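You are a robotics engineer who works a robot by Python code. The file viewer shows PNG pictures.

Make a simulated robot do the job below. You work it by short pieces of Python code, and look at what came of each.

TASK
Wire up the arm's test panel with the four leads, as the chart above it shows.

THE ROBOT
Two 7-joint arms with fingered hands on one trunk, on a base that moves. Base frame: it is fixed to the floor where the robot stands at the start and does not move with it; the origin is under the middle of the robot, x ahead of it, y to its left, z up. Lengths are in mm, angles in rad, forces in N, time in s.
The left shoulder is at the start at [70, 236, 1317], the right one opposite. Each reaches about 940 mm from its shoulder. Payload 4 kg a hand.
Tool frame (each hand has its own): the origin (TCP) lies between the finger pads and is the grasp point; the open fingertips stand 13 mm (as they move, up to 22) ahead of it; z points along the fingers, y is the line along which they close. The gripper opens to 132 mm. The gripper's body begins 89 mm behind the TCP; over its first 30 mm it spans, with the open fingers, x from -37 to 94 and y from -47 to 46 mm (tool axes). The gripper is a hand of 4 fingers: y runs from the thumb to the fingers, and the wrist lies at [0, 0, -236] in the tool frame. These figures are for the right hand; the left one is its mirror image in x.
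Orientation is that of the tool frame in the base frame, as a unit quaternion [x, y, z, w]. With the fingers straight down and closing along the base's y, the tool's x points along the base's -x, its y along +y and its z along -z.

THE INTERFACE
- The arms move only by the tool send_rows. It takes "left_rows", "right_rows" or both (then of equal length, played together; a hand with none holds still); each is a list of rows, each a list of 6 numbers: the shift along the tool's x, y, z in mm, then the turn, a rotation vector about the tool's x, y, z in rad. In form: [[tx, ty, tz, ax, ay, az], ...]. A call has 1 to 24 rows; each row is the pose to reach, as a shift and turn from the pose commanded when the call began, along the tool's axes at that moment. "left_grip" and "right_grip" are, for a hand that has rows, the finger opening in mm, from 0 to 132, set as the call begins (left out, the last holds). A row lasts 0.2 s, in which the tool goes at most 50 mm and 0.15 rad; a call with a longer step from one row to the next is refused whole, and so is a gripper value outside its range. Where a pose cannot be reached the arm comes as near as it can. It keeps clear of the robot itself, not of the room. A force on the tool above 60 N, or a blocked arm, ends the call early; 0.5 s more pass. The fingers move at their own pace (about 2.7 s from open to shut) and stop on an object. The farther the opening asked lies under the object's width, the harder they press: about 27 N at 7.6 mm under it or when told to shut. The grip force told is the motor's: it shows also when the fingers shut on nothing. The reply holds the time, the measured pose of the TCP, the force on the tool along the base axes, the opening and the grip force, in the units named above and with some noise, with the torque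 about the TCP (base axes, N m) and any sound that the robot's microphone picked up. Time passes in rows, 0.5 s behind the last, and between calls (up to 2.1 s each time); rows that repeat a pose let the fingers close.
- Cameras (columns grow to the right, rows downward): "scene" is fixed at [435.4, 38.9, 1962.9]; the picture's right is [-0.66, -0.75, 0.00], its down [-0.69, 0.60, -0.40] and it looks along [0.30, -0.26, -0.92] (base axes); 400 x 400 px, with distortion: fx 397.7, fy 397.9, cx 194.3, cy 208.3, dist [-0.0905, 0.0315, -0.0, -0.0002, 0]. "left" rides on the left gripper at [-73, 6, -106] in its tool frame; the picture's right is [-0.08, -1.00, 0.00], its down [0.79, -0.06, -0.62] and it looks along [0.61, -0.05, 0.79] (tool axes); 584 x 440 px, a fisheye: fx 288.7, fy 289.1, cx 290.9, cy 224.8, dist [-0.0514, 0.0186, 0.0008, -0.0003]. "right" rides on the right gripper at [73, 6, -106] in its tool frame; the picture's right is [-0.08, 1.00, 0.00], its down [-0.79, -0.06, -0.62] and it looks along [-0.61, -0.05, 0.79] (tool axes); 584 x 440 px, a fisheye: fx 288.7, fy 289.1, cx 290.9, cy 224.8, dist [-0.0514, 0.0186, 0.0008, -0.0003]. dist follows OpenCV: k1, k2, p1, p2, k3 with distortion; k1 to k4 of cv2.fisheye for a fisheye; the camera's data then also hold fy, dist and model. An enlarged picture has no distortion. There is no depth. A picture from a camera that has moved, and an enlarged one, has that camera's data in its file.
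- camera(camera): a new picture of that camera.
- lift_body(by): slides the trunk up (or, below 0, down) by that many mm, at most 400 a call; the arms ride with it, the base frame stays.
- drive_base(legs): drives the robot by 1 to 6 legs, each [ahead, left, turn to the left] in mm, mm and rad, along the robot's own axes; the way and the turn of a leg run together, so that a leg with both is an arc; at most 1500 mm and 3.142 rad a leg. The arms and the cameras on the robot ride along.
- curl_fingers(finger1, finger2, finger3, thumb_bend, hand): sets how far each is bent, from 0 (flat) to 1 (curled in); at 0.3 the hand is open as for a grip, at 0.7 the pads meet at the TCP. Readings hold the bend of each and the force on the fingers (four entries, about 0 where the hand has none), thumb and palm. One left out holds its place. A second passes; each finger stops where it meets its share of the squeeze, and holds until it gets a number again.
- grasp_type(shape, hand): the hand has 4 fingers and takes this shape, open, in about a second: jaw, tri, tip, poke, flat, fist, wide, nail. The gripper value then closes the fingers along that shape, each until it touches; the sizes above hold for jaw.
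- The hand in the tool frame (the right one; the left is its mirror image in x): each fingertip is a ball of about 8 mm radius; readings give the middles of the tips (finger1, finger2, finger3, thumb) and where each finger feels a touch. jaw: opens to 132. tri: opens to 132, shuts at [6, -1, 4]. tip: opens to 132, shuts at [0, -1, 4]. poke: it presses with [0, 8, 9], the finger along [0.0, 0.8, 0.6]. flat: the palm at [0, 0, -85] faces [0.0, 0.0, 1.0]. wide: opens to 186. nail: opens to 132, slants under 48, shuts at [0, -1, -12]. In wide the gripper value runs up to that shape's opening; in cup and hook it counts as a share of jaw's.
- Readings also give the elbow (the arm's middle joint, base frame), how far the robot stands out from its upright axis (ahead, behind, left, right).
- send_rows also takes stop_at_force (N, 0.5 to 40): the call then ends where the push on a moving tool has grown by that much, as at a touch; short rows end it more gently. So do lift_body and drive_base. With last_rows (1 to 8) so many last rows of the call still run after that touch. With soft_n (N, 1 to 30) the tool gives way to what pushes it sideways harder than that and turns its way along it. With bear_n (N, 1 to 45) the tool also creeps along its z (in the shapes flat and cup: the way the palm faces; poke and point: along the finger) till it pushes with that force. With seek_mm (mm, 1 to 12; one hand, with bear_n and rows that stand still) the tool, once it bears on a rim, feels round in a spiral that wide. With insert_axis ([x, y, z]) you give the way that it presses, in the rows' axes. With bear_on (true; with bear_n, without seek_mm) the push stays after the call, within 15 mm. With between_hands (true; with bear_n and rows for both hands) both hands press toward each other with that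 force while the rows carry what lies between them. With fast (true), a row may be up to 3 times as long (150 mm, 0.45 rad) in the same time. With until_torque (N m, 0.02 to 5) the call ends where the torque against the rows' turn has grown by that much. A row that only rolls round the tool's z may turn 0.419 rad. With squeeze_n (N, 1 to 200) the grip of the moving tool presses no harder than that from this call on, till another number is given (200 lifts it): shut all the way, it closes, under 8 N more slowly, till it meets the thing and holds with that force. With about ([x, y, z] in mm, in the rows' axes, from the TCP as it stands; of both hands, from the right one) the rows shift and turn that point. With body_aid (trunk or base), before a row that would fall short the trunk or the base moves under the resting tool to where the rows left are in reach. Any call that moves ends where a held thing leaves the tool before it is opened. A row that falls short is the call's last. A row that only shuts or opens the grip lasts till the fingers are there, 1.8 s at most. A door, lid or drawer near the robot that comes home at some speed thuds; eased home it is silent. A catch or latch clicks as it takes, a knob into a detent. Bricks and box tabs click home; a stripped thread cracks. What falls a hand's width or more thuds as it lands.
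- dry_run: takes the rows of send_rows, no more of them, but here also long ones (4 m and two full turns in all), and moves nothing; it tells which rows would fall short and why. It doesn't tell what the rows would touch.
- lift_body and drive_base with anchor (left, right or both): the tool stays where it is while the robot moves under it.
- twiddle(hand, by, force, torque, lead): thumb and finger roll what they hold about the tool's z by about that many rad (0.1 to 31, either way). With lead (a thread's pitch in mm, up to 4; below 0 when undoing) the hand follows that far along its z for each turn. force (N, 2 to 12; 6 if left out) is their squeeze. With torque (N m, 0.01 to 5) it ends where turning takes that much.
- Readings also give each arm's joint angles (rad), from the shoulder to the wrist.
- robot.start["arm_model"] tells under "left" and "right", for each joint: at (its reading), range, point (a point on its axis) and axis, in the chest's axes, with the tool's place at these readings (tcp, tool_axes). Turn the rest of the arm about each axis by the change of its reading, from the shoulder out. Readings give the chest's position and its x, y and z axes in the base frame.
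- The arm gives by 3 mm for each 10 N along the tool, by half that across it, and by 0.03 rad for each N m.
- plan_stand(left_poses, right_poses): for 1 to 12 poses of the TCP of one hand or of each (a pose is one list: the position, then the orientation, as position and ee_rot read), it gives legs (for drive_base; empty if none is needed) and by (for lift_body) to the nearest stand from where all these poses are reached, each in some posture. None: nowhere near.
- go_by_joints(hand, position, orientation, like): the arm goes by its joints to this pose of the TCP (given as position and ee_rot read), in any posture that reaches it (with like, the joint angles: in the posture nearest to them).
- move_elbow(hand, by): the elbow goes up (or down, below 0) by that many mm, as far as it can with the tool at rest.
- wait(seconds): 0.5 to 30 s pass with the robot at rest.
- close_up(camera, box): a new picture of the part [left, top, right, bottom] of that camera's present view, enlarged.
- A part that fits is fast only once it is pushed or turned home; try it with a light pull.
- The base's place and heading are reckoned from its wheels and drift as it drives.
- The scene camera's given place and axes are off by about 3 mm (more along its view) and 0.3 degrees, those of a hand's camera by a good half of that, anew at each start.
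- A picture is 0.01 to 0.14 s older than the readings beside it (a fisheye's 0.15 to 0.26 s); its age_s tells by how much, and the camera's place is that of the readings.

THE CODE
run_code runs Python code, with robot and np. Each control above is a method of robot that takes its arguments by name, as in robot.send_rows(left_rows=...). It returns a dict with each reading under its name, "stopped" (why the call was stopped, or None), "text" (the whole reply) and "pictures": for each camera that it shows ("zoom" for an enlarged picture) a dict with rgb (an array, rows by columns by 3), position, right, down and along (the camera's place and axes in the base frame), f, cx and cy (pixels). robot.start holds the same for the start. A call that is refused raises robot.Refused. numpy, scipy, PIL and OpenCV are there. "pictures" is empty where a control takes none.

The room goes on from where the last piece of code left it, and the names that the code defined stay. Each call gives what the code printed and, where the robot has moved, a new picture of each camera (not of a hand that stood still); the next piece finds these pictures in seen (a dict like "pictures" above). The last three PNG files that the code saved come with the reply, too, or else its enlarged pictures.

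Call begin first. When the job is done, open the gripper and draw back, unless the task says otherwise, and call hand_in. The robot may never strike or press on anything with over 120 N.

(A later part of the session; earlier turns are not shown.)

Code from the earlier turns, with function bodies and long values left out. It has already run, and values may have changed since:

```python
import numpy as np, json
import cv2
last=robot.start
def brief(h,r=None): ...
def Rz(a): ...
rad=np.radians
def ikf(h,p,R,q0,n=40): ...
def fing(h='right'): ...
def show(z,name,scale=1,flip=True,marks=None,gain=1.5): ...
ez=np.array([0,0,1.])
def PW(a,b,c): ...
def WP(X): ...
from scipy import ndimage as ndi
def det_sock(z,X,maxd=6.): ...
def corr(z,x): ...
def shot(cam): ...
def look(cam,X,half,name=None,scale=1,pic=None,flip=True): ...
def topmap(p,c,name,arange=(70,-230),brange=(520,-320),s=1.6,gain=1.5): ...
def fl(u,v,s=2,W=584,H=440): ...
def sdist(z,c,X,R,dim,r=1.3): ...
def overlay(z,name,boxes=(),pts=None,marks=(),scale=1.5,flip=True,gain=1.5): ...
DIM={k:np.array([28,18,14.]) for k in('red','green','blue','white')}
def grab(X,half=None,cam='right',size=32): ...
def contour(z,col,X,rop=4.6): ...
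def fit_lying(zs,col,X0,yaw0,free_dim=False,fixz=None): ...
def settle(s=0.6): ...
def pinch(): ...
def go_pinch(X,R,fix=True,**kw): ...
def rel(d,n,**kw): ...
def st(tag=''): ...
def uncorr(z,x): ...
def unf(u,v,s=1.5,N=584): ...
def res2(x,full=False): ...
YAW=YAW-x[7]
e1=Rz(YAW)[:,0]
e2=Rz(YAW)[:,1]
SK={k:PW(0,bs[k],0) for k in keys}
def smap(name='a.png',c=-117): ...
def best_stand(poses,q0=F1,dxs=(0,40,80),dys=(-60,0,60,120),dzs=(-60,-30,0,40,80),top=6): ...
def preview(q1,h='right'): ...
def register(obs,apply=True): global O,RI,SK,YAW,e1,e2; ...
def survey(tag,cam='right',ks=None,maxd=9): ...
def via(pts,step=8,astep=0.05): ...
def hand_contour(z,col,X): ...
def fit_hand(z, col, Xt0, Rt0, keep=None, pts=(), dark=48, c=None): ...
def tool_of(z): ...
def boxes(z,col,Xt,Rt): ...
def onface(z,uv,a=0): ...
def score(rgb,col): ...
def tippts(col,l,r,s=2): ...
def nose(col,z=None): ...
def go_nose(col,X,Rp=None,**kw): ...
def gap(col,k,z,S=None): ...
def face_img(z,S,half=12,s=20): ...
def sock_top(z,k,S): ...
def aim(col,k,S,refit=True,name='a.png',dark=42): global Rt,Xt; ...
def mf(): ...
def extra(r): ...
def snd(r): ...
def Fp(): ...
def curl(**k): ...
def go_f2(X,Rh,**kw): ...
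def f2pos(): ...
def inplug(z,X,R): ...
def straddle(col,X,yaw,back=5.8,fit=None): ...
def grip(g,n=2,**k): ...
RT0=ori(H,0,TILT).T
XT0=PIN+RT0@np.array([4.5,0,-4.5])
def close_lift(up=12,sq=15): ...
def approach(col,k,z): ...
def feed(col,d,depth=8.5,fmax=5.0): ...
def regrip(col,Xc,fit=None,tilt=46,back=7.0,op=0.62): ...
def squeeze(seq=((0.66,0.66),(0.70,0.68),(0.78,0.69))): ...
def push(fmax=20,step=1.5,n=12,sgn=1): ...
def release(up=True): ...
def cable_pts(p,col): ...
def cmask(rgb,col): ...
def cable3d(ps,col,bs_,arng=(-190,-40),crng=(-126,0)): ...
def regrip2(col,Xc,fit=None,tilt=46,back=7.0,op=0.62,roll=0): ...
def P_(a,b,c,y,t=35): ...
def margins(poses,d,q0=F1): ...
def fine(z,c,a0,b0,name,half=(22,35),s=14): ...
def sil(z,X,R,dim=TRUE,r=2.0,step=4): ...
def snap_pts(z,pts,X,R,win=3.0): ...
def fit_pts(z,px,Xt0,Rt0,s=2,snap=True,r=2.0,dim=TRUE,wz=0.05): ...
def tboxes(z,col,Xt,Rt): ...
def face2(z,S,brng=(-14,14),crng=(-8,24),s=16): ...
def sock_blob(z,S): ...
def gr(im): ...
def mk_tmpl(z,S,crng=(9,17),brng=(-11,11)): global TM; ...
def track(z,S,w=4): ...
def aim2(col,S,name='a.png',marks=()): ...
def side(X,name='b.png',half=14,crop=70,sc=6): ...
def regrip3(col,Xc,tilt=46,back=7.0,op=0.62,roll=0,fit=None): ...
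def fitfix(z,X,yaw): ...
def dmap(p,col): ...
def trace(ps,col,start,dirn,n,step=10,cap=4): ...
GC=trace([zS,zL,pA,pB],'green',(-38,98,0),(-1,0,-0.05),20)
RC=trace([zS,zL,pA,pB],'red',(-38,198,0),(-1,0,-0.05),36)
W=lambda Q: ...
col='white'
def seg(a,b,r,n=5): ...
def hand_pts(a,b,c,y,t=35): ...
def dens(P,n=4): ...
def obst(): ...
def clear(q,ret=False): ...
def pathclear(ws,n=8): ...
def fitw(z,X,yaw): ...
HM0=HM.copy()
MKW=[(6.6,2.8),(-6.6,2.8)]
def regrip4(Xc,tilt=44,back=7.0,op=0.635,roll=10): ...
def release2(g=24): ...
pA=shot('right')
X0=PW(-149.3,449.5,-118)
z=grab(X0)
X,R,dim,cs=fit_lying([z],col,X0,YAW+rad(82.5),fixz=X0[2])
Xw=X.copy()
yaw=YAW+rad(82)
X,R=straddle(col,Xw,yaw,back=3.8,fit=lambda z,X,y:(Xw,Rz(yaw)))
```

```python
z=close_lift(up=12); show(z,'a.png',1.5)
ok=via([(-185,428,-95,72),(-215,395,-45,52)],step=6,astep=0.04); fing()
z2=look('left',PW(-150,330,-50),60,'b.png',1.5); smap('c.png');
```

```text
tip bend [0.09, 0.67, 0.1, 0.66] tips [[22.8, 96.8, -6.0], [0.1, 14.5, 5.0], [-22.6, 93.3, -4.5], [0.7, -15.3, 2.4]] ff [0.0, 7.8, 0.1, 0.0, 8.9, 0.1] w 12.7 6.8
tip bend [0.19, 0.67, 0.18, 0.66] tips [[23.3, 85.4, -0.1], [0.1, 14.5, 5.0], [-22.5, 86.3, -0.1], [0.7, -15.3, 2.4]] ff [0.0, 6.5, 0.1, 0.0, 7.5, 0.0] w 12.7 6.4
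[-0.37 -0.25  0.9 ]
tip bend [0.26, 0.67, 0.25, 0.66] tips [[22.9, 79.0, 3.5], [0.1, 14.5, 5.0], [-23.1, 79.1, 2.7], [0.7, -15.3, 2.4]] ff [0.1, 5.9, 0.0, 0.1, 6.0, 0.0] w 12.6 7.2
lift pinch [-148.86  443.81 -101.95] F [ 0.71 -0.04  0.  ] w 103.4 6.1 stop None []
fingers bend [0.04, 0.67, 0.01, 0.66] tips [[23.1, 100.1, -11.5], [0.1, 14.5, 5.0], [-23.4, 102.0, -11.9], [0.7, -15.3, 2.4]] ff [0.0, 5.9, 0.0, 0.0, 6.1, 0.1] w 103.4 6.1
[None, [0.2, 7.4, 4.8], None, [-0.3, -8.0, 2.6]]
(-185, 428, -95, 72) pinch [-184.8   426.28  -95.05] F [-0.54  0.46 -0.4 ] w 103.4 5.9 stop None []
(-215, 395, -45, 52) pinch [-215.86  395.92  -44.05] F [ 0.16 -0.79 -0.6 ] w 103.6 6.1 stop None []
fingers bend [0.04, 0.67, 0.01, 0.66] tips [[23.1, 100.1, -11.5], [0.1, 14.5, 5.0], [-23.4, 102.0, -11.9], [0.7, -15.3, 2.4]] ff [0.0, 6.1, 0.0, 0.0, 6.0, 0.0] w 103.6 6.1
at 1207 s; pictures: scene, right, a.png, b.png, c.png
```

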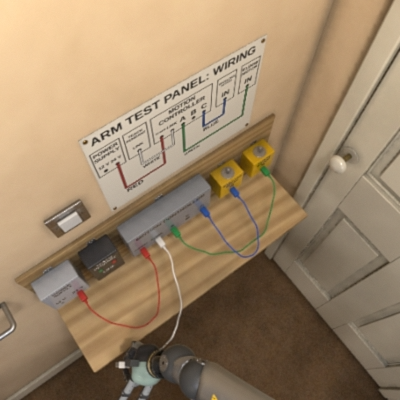

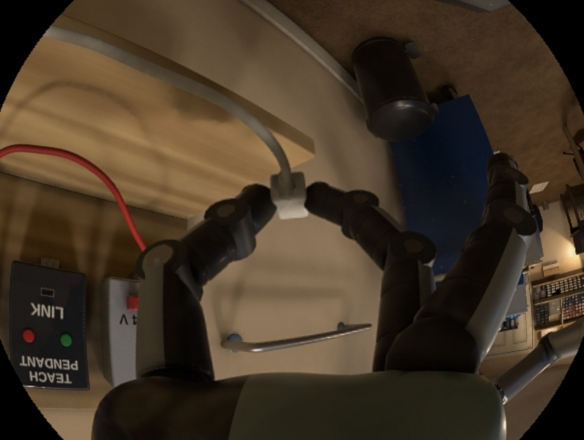

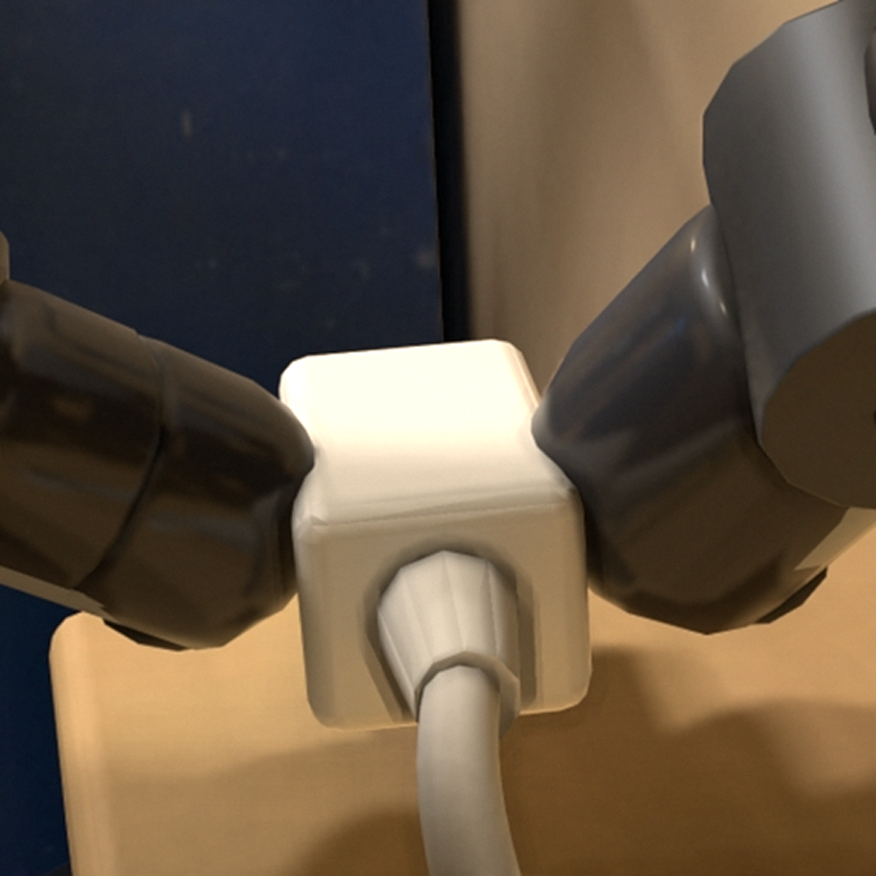

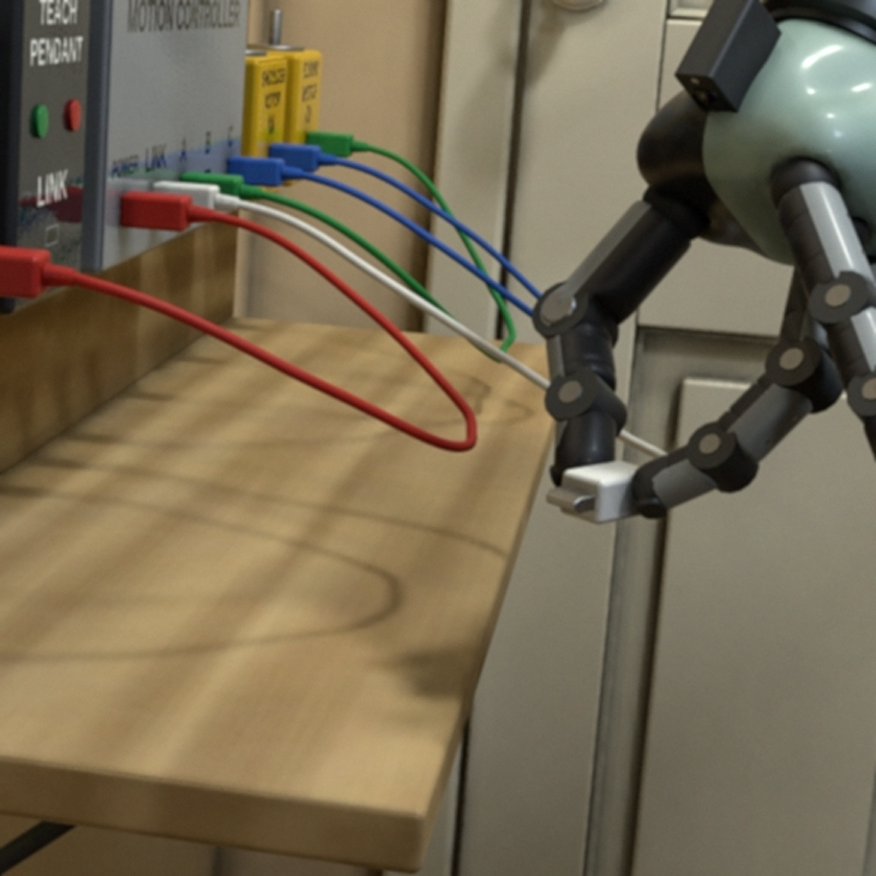

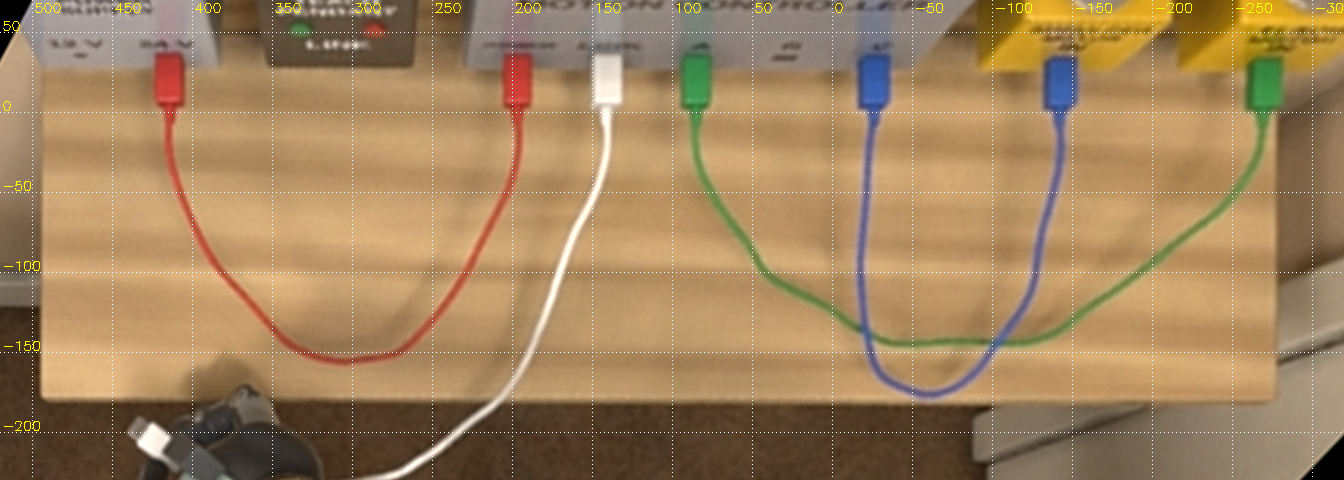

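```python
ok=via([(-205,365,35,35),(-135,315,50,10),(-90,298,35,0)],step=8,astep=0.05); k='pend'
for i in range(7):
    curl(finger1=0.37,finger3=0)
    if last['right_bend'][0]>0.32: break
fing()
ok=via([(-66,298,5,0)],step=5)
z=grab(pinch()+15*e1,size=26); show(z,'a.png',2,gain=1.5); fing()
z2=look('left',PW(-90,300,-20),40,'b.png',1.5); smap('c.png');
```

```text
(-205, 365, 35, 35) pinch [-204.9   366.75   34.64] F [ 0.67  0.35 -0.3 ] w 103.6 6.2 stop None []
(-135, 315, 50, 10) pinch [-133.28  315.22   50.33] F [ 1.31 -0.1  -0.3 ] w 103.6 5.9 stop None []
(-90, 298, 35, 0) pinch [-91.37 297.69  35.34] F [-0.6  -0.05 -0.6 ] w 103.6 5.8 stop None []
fingers bend [0.37, 0.67, 0.0, 0.66] tips [[22.8, 63.1, 5.2], [0.1, 14.5, 5.0], [-22.5, 104.5, -13.4], [0.7, -15.3, 2.4]] ff [0.0, 5.9, 0.1, 0.0, 5.8, 0.1] w 66.2 5.9
(-66, 298, 5, 0) pinch [-64.28 297.74   2.84] F [-0.49 -0.14  0.3 ] w 66.1 5.8 stop None []
fingers bend [0.37, 0.67, 0.0, 0.66] tips [[22.8, 62.0, 4.8], [0.1, 14.5, 5.0], [-22.5, 104.5, -13.4], [0.7, -15.3, 2.4]] ff [0.0, 6.0, 0.1, 0.0, 5.8, 0.0] w 66.1 6.1
at 1220 s; pictures: scene, right, a.png, b.png, c.png
```

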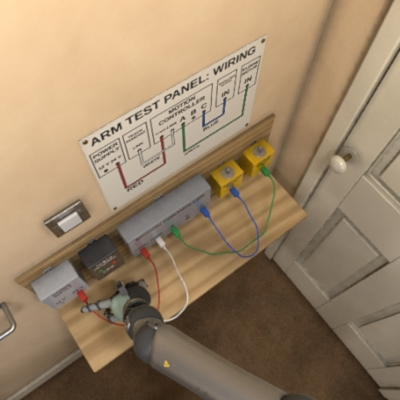

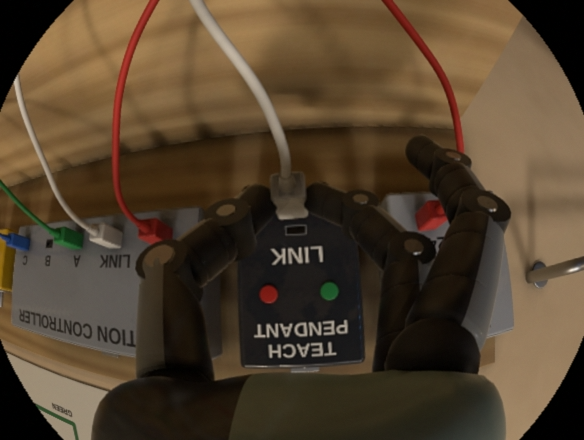

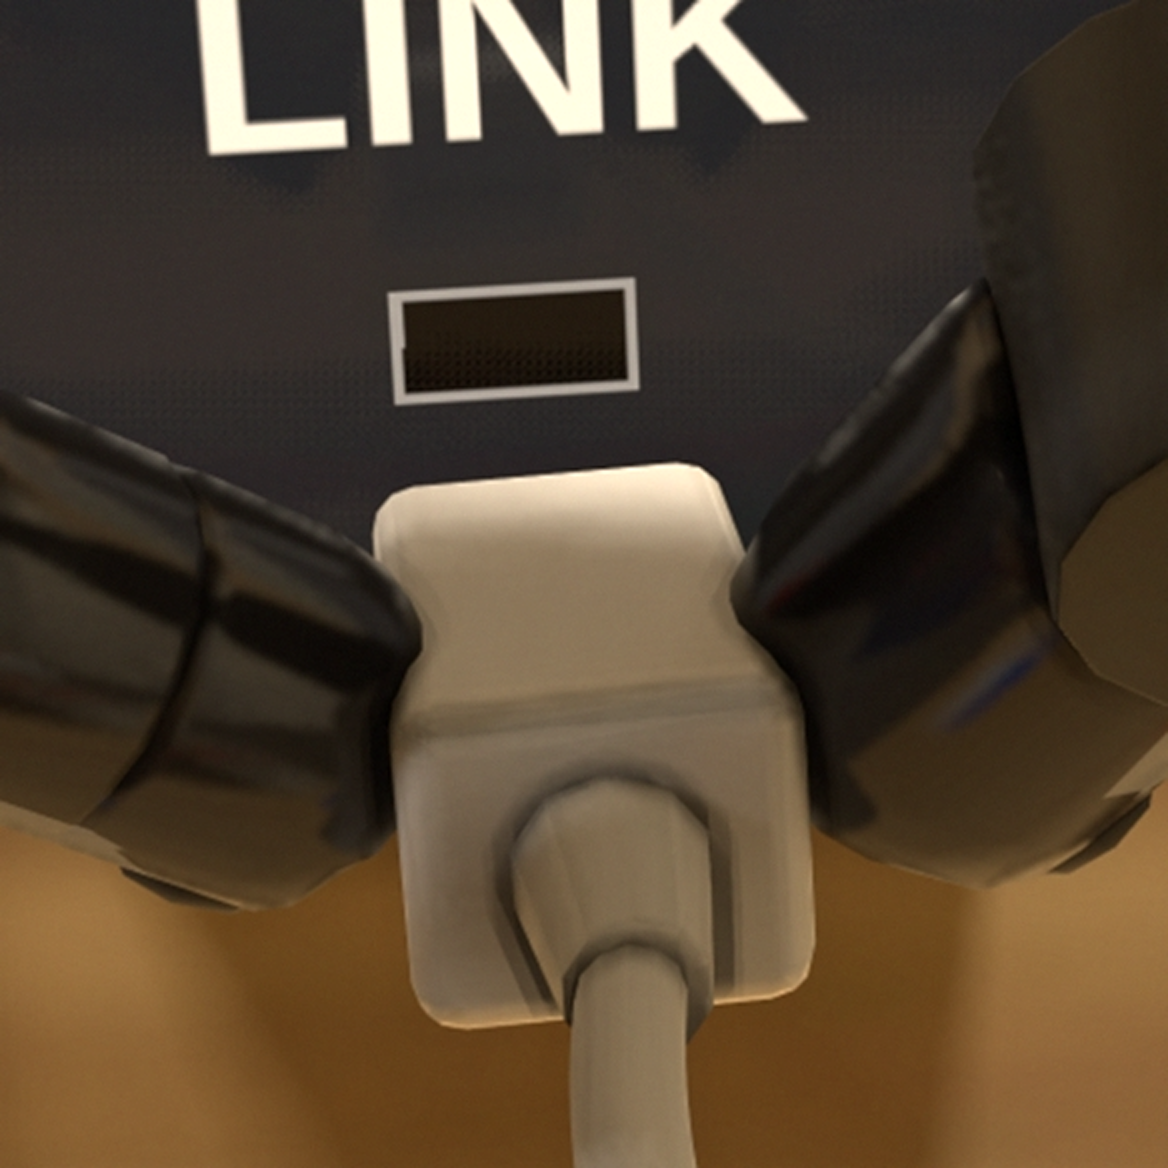

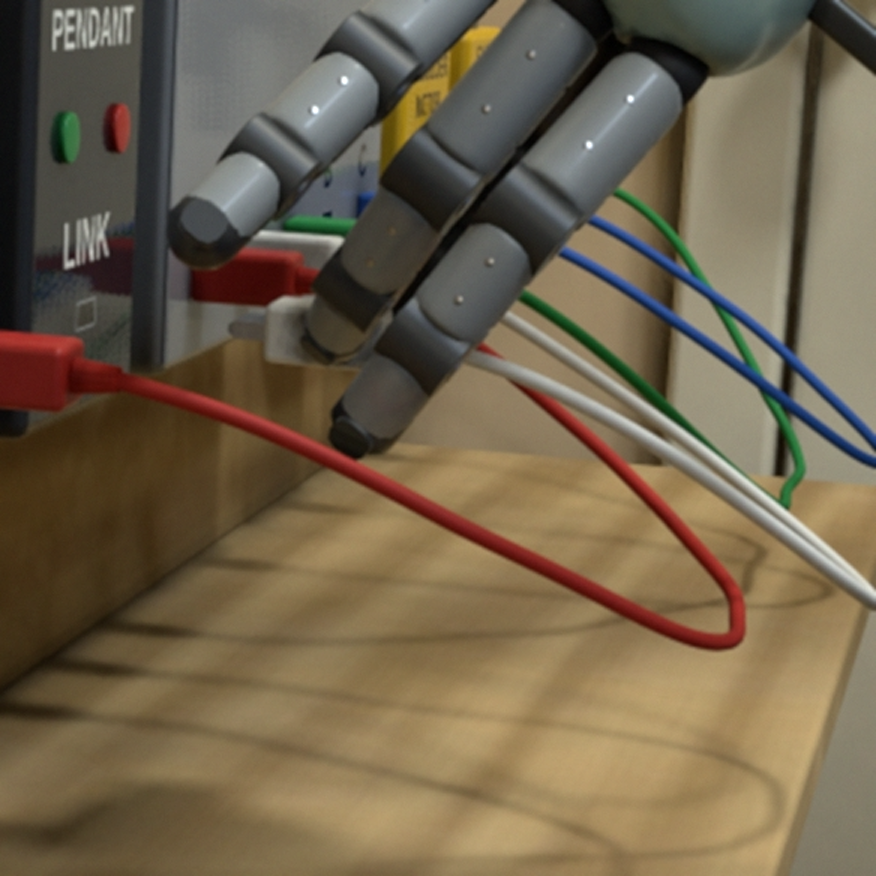

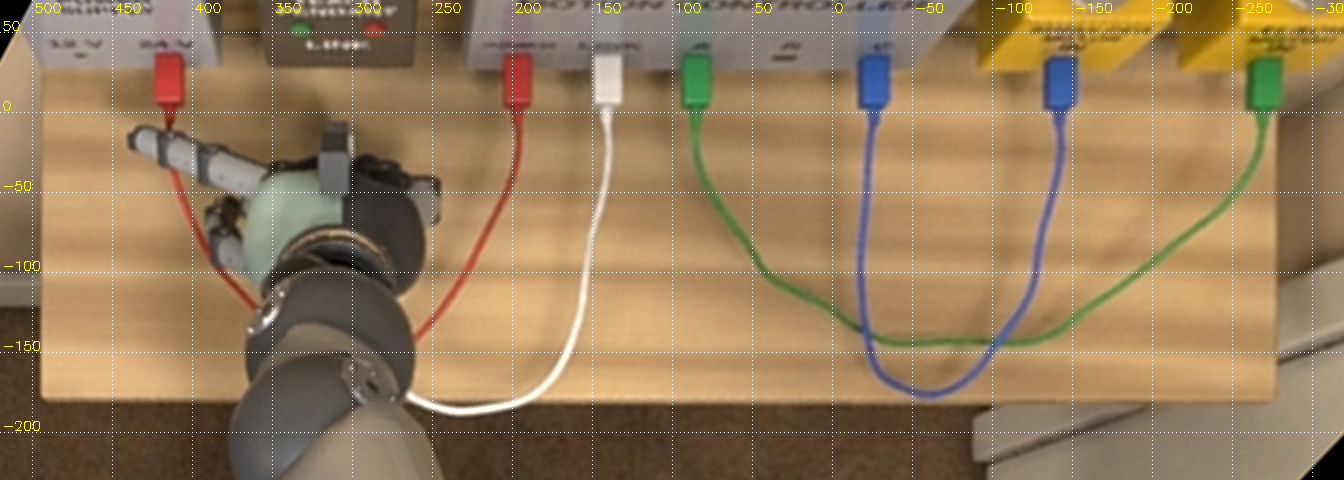

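```python
px=[(420,486),(540,474),(665,462),(374,530),(374,552),(721,490),(738,535),(402,870),(411,970),(475,1029),(550,1022),(725,1003),(770,998),(812,850),(815,930)]
Xt,Rt,c=fit_pts(z,px,XT0,RT0,r=1.9,dim=np.array([27.9,15.9,13.9]))
def sock_frame(z,S):
    for it in range(2):
        im,B,C=face2(z,S,(-11,11),(-6.5,6.5)); g=cv2.GaussianBlur(im.astype(np.float32).max(2),(0,0),1.2)
        lo=np.percentile(g,50); hi=np.percentile(g,97); m=ndi.binary_fill_holes(g>(lo+hi)/2); lab,n=ndi.label(m)
        m=lab==lab[len(C)//2,len(B)//2]; v,u=ndi.center_of_mass(m)
        S=S+np.interp(u,range(len(B)),B)*e2+np.interp(v,range(len(C)),C)*ez
    print('frame',WP(S),'size',m.any(0).sum()/16,m.any(1).sum()/16); return S
z=grab(pinch()+22*e1+8*ez,size=27); S_=sock_frame(z,SK[k]); mk_tmpl(z,S_)
go_nose(col,S_-18*e1,step=6); z,S_,d=aim2(col,S_,marks=MKW); fing()
rel((-8-d[0])*e1-d[1]*e2+(0.5-d[2])*ez,6); z,S_,d=aim2(col,S_,marks=MKW); fing(); st()
z2=side(SK[k]-10*e1); zs=look('scene',SK[k]-15*e1,14,'c.png',2)
```

```text
pinch in plug [-4.16 -0.16  5.13] rpy vs nominal [-0.97 -0.83  1.46] res [-0.01  0.04  0.04 -0.18 -0.11 -0.14 -0.1   0.04  0.17  0.01  0.02 -0.01 -0.04  0.06  0.07]
frame [ -0.   298.79   0.1 ] size 14.6875 7.0
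socket [ -0.   297.41  -0.52] ncc 0.99 nose-socket [-18.71   1.81   1.34] rpy [ 0.01 -0.01 -0.34]
fingers bend [0.37, 0.67, 0.0, 0.66] tips [[22.8, 62.0, 4.8], [0.1, 14.5, 5.0], [-22.5, 104.5, -13.4], [0.7, -15.3, 2.4]] ff [0.0, 5.9, 0.1, 0.0, 5.9, 0.0] w 66.1 5.6
socket [ -0.   297.16  -1.84] ncc 0.98 nose-socket [-7.77  0.2   0.58] rpy [ 0.16 -0.1  -0.4 ]
fingers bend [0.37, 0.67, 0.0, 0.66] tips [[22.8, 62.0, 4.8], [0.1, 14.5, 5.0], [-22.5, 104.5, -13.4], [0.7, -15.3, 2.4]] ff [0.0, 5.9, 0.0, 0.1, 5.9, 0.1] w 66.1 5.6
 pinch [-32.2  297.08   3.4 ] F [-0.45  0.67  0.1 ] w 66.1 5.6 stop None []
px per mm along -a, b, c [array([16.9,  1.3]), array([-5.1,  2.1]), array([  0.6, -17.5])]
at 1225 s; pictures: scene, right, a.png, b.png, c.png
```

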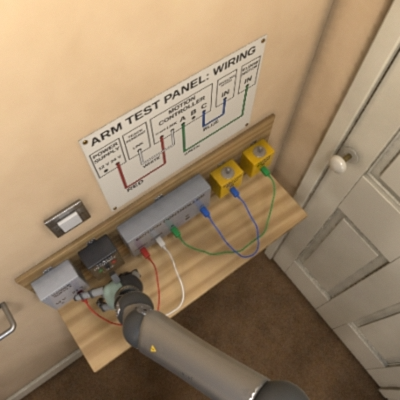

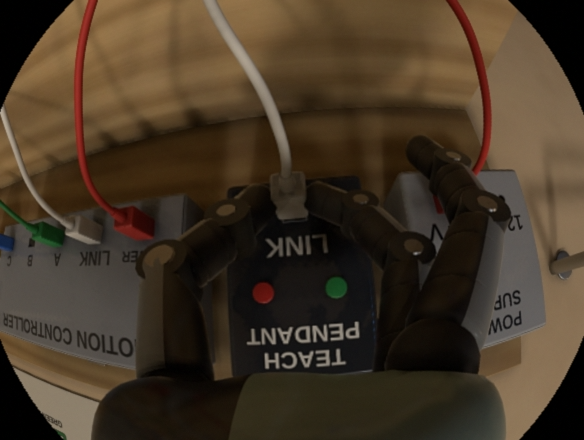

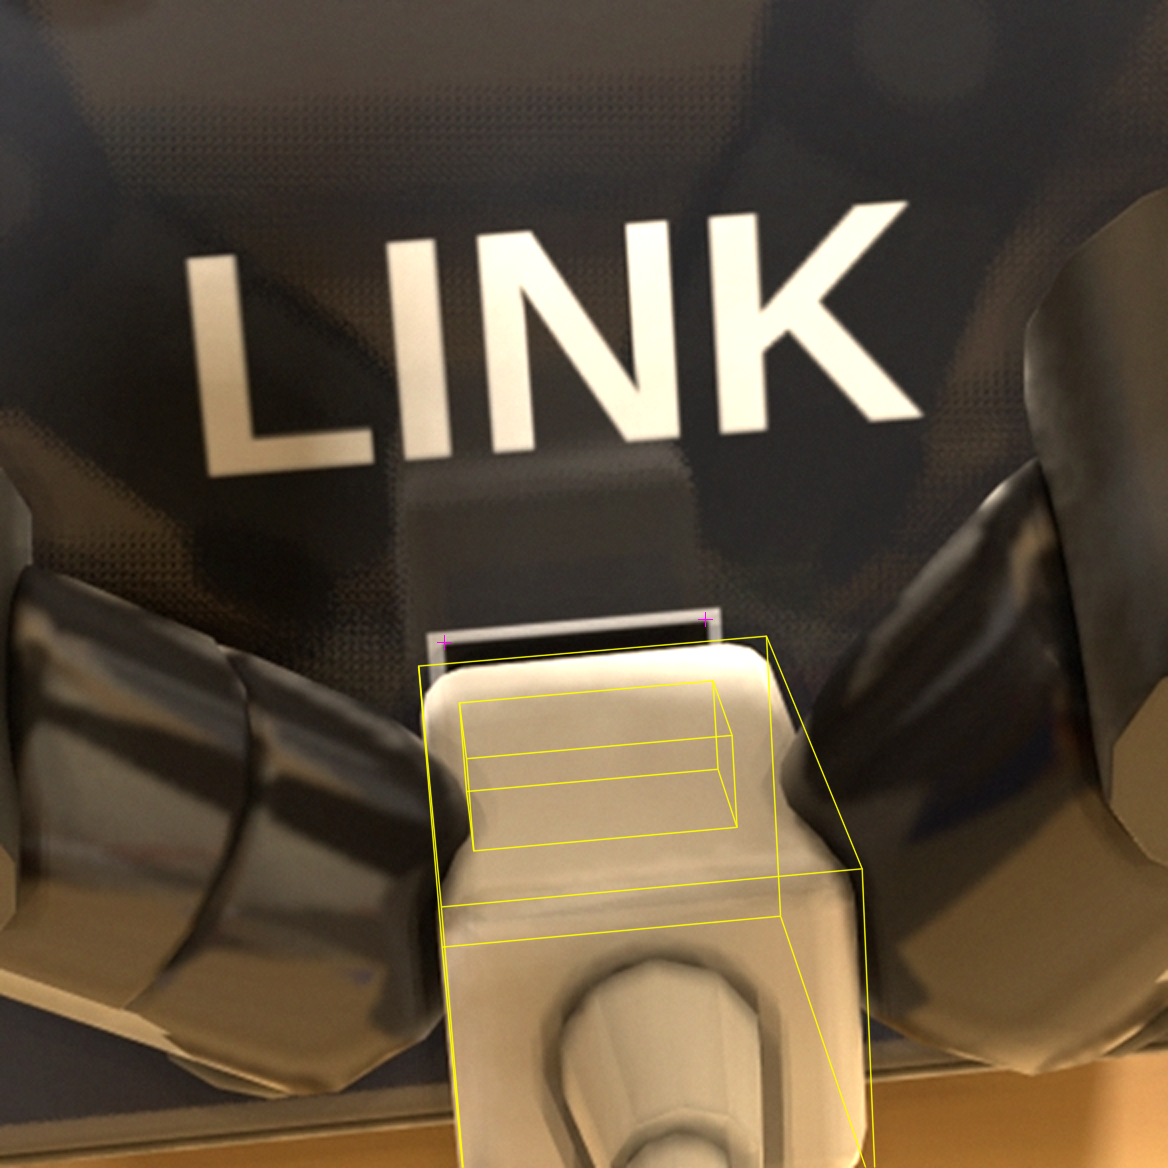

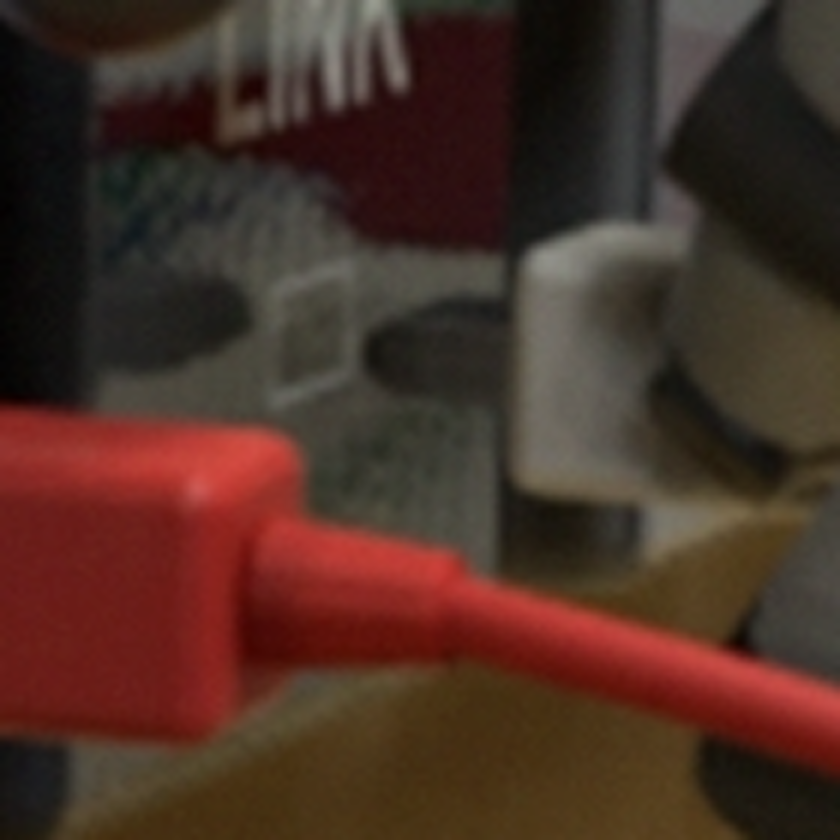

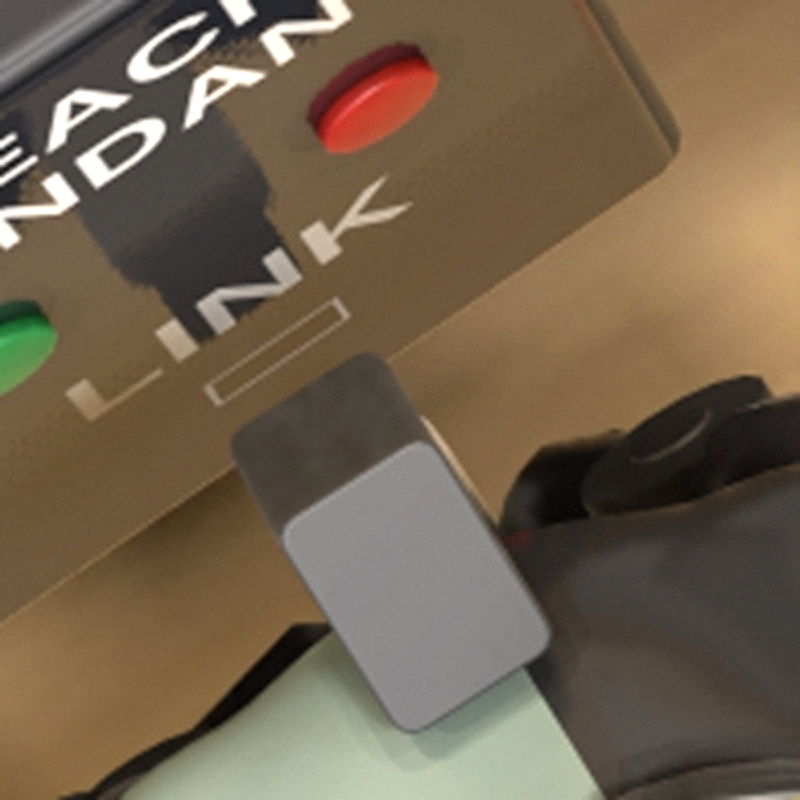

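```python
rel(2.8*e1-d[1]*e2+(0.65-d[2])*ez,5); z,S_,d=aim2(col,S_,marks=MKW)
for i in range(2):
    if abs(d[1])<0.35 and abs(d[2]-0.65)<0.4: break
    rel(-d[1]*e2+(0.65-d[2])*ez,3); z,S_,d=aim2(col,S_,marks=MKW)
z2=side(SK[k]-10*e1,'c.png')
p0=WP(pinch())
r=rel(5.5*e1-d[1]*e2,12,stop_at_force=4); settle(); print(WP(pinch()),Fp(),last['right_finger forces'])
for i in range(6):
    F=Fp(); ff=last['right_finger forces']
    if -F[0]>6.0 or ff[2]>0.5 or ff[0]>0.5 or WP(pinch())[0]-p0[0]>9: break
    rel(1.2*e1+np.clip(0.3*F[1],-.7,.7)*e2-0.2*ez,3); settle(); print(WP(pinch()),Fp(),last['right_finger forces'])
z=grab(pinch()+14*e1,size=26); overlay(z,'a.png',boxes(z,col,Xt,Rt),scale=1.5)
z2=side(SK[k]-10*e1)
```

```text
socket [  0.   297.79  -1.4 ] ncc 0.98 nose-socket [-4.04 -0.24  0.29] rpy [ 0.06 -0.11 -0.36]
px per mm along -a, b, c [array([16.9,  1.3]), array([-5.1,  2.1]), array([  0.6, -17.5])]
[-27.55 296.64   3.8 ] [-2.27  0.23  0.02] [0.0, 6.0, 0.1, 0.0, 6.0, 0.1]
[-26.16 296.85   2.2 ] [-3.38 -0.1   0.35] [0.0, 6.0, 0.1, 0.1, 6.3, 0.0]
[-24.63 297.78   2.4 ] [-5.23  0.73  1.08] [0.0, 6.9, 0.0, 0.0, 6.4, 0.0]
[-24.25 298.11   2.1 ] [-6.17  0.63  0.82] [0.0, 7.0, 0.0, 0.0, 6.6, 0.1]
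px per mm along -a, b, c [array([16.9,  1.3]), array([-5.1,  2. ]), array([  0.6, -17.5])]
at 1235 s; pictures: scene, right, c.png, a.png, b.png
```

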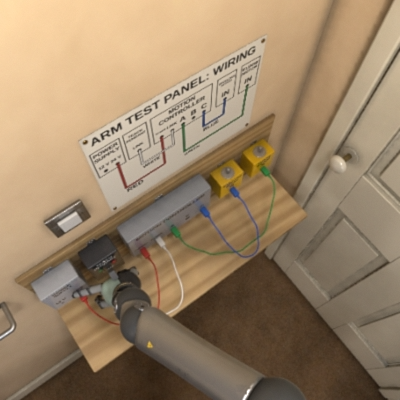

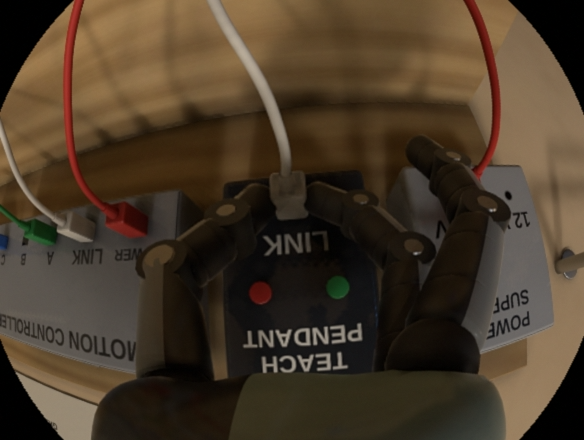

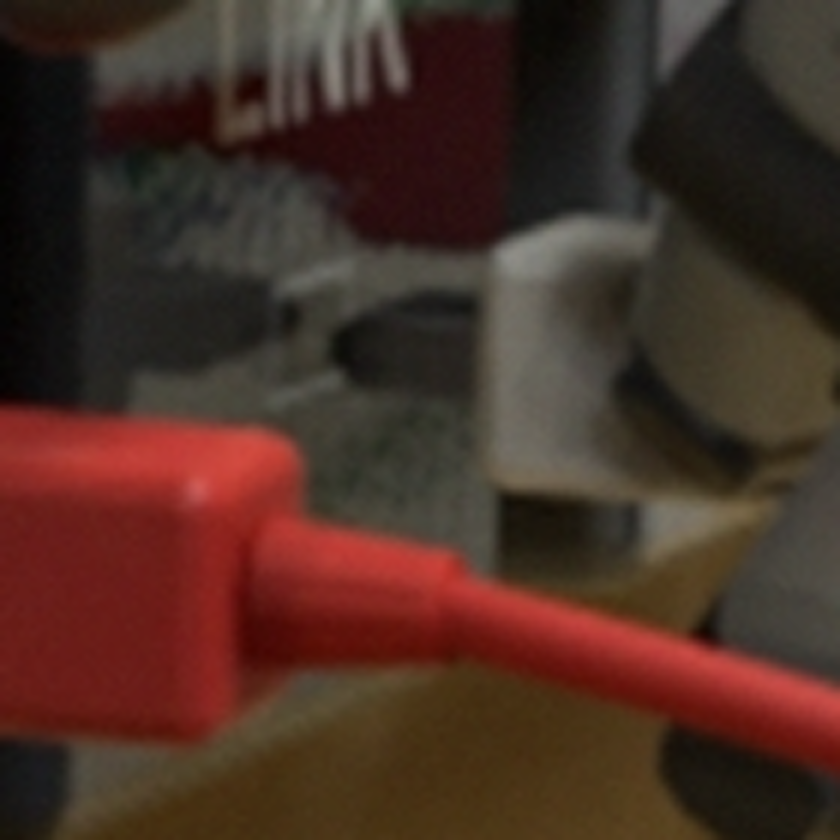

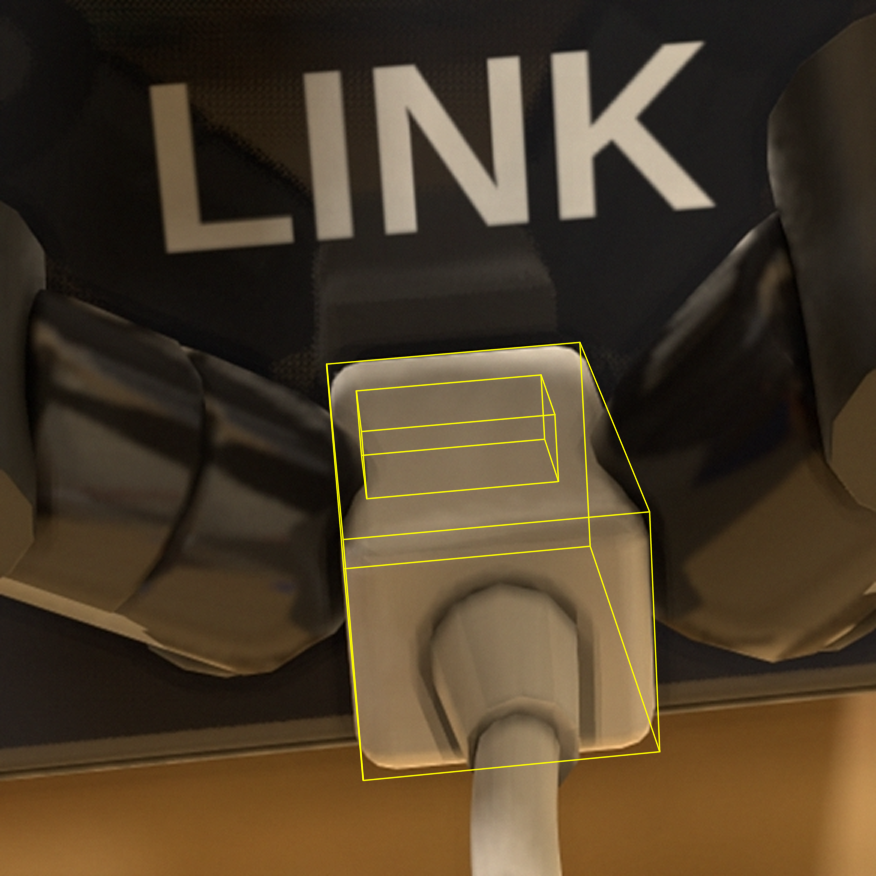

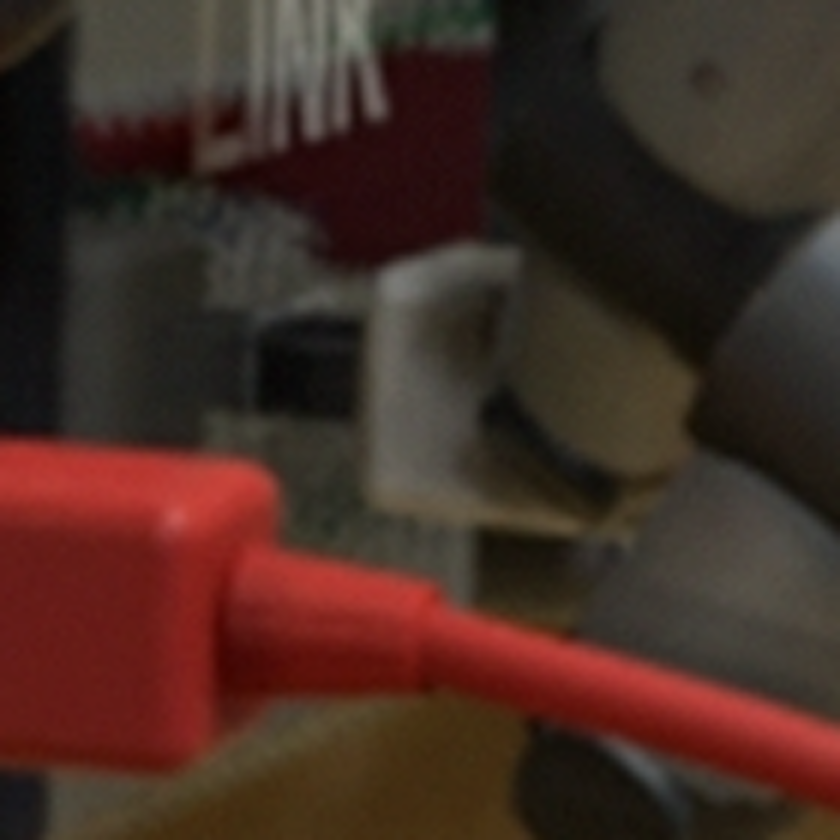

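```python
import inspect
print(k, SK[k], WP(SK[k]))
```

```text
pend [783.24  24.03 945.37] [  0.   298.25   0.  ]
at 1235 s; pictures: none, as the robot has not moved
```

```python
st(); fing()
for i in range(2):
    rel(1.2*e1-0.2*ez,3); settle(); st(); fing()
    if last['right_finger forces'][2]>0.5: break
z=side(SK[k]-10*e1)
```

```text
pinch [-24.25 298.11   2.1 ] F [-5.07  0.7   1.1 ] w 66.0 6.5 stop None []
fingers bend [0.37, 0.67, 0.0, 0.66] tips [[22.8, 62.0, 4.8], [0.1, 14.5, 5.0], [-22.5, 104.5, -13.4], [0.7, -15.3, 2.4]] ff [0.0, 7.0, 0.0, 0.1, 6.6, 0.0] w 66.0 6.5
 pinch [-20.72 297.89   2.7 ] F [-2.7   1.19  0.  ] w 65.8 5.7 stop None []
fingers bend [0.37, 0.67, 0.0, 0.67] tips [[22.8, 62.0, 4.8], [0.4, 12.9, 3.9], [-22.5, 104.5, -13.4], [0.7, -15.3, 2.4]] ff [0.1, 5.5, 0.1, 0.0, 5.3, 0.1] w 65.8 5.7
 pinch [-20.16 297.03   3.49] F [-4.86  0.62  0.9 ] w 65.7 5.5 stop None []
fingers bend [0.37, 0.67, 0.0, 0.67] tips [[22.8, 62.0, 4.8], [0.4, 12.9, 3.9], [-22.5, 104.5, -13.4], [0.7, -15.3, 2.4]] ff [0.0, 6.0, 0.0, 0.1, 5.5, 0.0] w 65.7 5.5
px per mm along -a, b, c [array([16.9,  1.3]), array([-5.1,  2. ]), array([  0.6, -17.5])]
at 1238 s; pictures: scene, right, b.png
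```

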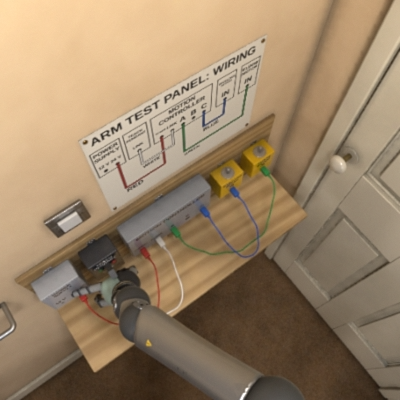

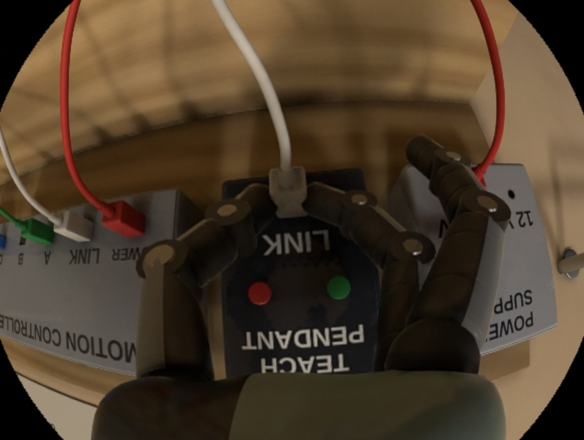

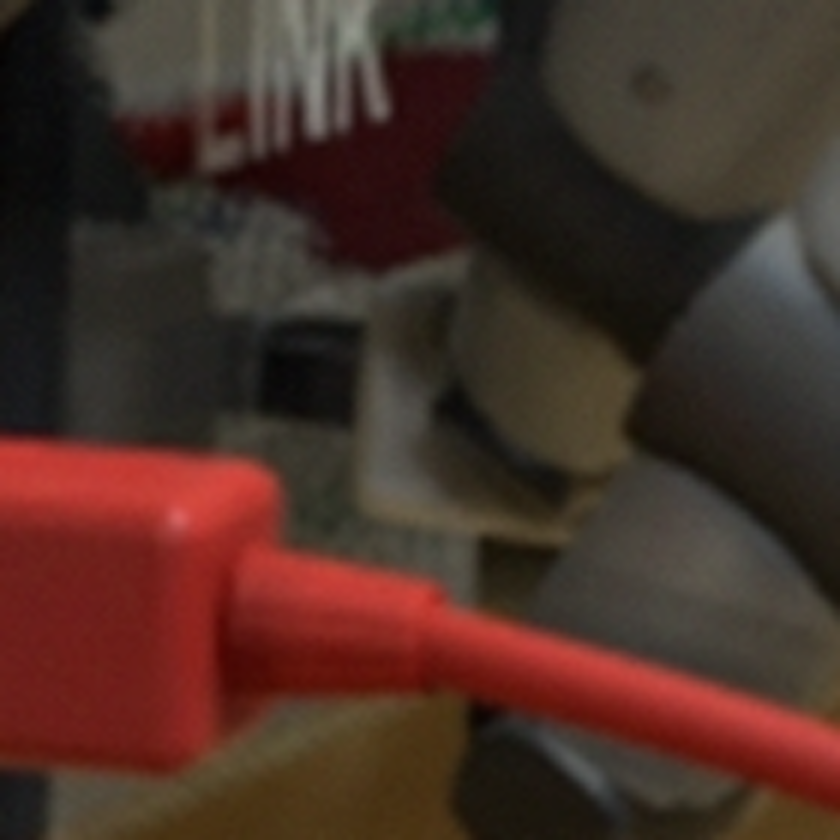

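```python
import types
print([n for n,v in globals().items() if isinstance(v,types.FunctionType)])
print(DIM)
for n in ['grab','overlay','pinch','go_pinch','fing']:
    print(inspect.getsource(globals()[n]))
print(last['text'])
z=grab(PW(-16,297.8,0),size=26); overlay(z,'a.png',[(PW(-19,297.8,0),Rz(YAW),DIM[col])],marks=[pinch()],gain=1.7)
```

```text
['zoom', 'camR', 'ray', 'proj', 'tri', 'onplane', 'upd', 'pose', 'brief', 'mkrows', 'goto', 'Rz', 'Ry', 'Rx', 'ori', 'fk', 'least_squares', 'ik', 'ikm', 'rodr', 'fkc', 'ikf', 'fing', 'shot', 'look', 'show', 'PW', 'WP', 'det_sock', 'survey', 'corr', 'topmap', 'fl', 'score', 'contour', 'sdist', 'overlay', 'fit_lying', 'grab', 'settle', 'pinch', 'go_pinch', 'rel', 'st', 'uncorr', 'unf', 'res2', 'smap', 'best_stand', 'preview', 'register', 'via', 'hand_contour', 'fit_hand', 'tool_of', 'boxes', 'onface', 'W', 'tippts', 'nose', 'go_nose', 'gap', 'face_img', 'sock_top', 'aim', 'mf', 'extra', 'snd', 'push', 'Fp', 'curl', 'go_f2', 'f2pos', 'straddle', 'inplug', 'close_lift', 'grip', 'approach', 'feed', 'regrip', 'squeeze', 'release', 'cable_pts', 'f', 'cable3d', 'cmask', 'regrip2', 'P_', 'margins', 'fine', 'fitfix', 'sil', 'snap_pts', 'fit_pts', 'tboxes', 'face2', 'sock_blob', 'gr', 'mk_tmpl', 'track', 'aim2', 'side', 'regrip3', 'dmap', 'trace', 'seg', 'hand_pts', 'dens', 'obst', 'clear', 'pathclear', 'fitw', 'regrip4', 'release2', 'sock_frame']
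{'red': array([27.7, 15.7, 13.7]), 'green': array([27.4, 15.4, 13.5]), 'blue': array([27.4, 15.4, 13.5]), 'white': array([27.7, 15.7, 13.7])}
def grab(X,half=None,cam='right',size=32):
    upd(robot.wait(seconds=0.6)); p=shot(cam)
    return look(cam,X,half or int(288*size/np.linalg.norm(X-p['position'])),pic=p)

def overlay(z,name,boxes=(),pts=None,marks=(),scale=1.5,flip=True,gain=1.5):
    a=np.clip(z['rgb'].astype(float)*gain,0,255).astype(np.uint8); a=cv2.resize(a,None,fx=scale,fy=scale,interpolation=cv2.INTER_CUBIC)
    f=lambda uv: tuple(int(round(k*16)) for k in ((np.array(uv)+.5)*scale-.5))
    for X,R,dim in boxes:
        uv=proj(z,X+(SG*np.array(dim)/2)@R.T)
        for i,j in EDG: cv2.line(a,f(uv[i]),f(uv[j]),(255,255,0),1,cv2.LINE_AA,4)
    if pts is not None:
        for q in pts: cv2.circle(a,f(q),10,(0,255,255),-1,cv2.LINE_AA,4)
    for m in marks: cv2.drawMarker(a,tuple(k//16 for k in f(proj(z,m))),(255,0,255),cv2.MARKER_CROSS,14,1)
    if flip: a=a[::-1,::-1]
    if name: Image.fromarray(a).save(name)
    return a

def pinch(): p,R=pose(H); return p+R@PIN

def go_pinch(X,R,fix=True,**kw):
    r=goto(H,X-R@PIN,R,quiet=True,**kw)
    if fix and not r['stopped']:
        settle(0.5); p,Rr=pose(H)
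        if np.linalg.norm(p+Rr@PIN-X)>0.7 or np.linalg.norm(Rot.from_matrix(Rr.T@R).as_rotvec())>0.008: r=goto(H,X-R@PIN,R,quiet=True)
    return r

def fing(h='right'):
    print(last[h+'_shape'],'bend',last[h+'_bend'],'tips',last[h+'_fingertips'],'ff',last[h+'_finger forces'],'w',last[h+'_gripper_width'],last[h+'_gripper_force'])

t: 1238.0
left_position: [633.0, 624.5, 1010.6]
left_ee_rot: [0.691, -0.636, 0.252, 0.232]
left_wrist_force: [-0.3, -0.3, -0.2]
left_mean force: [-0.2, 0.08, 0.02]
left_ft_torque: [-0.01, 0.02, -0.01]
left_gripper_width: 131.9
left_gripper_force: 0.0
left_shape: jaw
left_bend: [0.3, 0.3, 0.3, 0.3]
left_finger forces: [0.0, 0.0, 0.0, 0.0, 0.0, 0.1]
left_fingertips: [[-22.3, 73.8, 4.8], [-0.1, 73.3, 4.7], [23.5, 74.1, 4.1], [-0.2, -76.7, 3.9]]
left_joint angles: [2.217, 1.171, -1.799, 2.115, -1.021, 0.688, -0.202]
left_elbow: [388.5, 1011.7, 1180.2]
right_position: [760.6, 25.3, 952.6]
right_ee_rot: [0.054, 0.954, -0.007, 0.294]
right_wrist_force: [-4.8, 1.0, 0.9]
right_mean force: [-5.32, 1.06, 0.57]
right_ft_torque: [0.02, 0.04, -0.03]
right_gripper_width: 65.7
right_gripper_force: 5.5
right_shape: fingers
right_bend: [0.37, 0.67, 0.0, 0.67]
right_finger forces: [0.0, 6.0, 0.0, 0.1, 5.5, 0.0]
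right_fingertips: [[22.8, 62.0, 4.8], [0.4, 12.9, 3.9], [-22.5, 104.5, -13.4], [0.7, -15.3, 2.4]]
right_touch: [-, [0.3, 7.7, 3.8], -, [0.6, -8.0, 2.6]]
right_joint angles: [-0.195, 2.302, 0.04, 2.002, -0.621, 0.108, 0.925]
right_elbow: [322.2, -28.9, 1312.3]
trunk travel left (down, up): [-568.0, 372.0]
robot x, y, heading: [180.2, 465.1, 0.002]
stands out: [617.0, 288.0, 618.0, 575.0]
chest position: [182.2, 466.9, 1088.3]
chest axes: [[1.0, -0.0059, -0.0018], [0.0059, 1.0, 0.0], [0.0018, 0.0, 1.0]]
at 1239 s; pictures: scene, a.png
```

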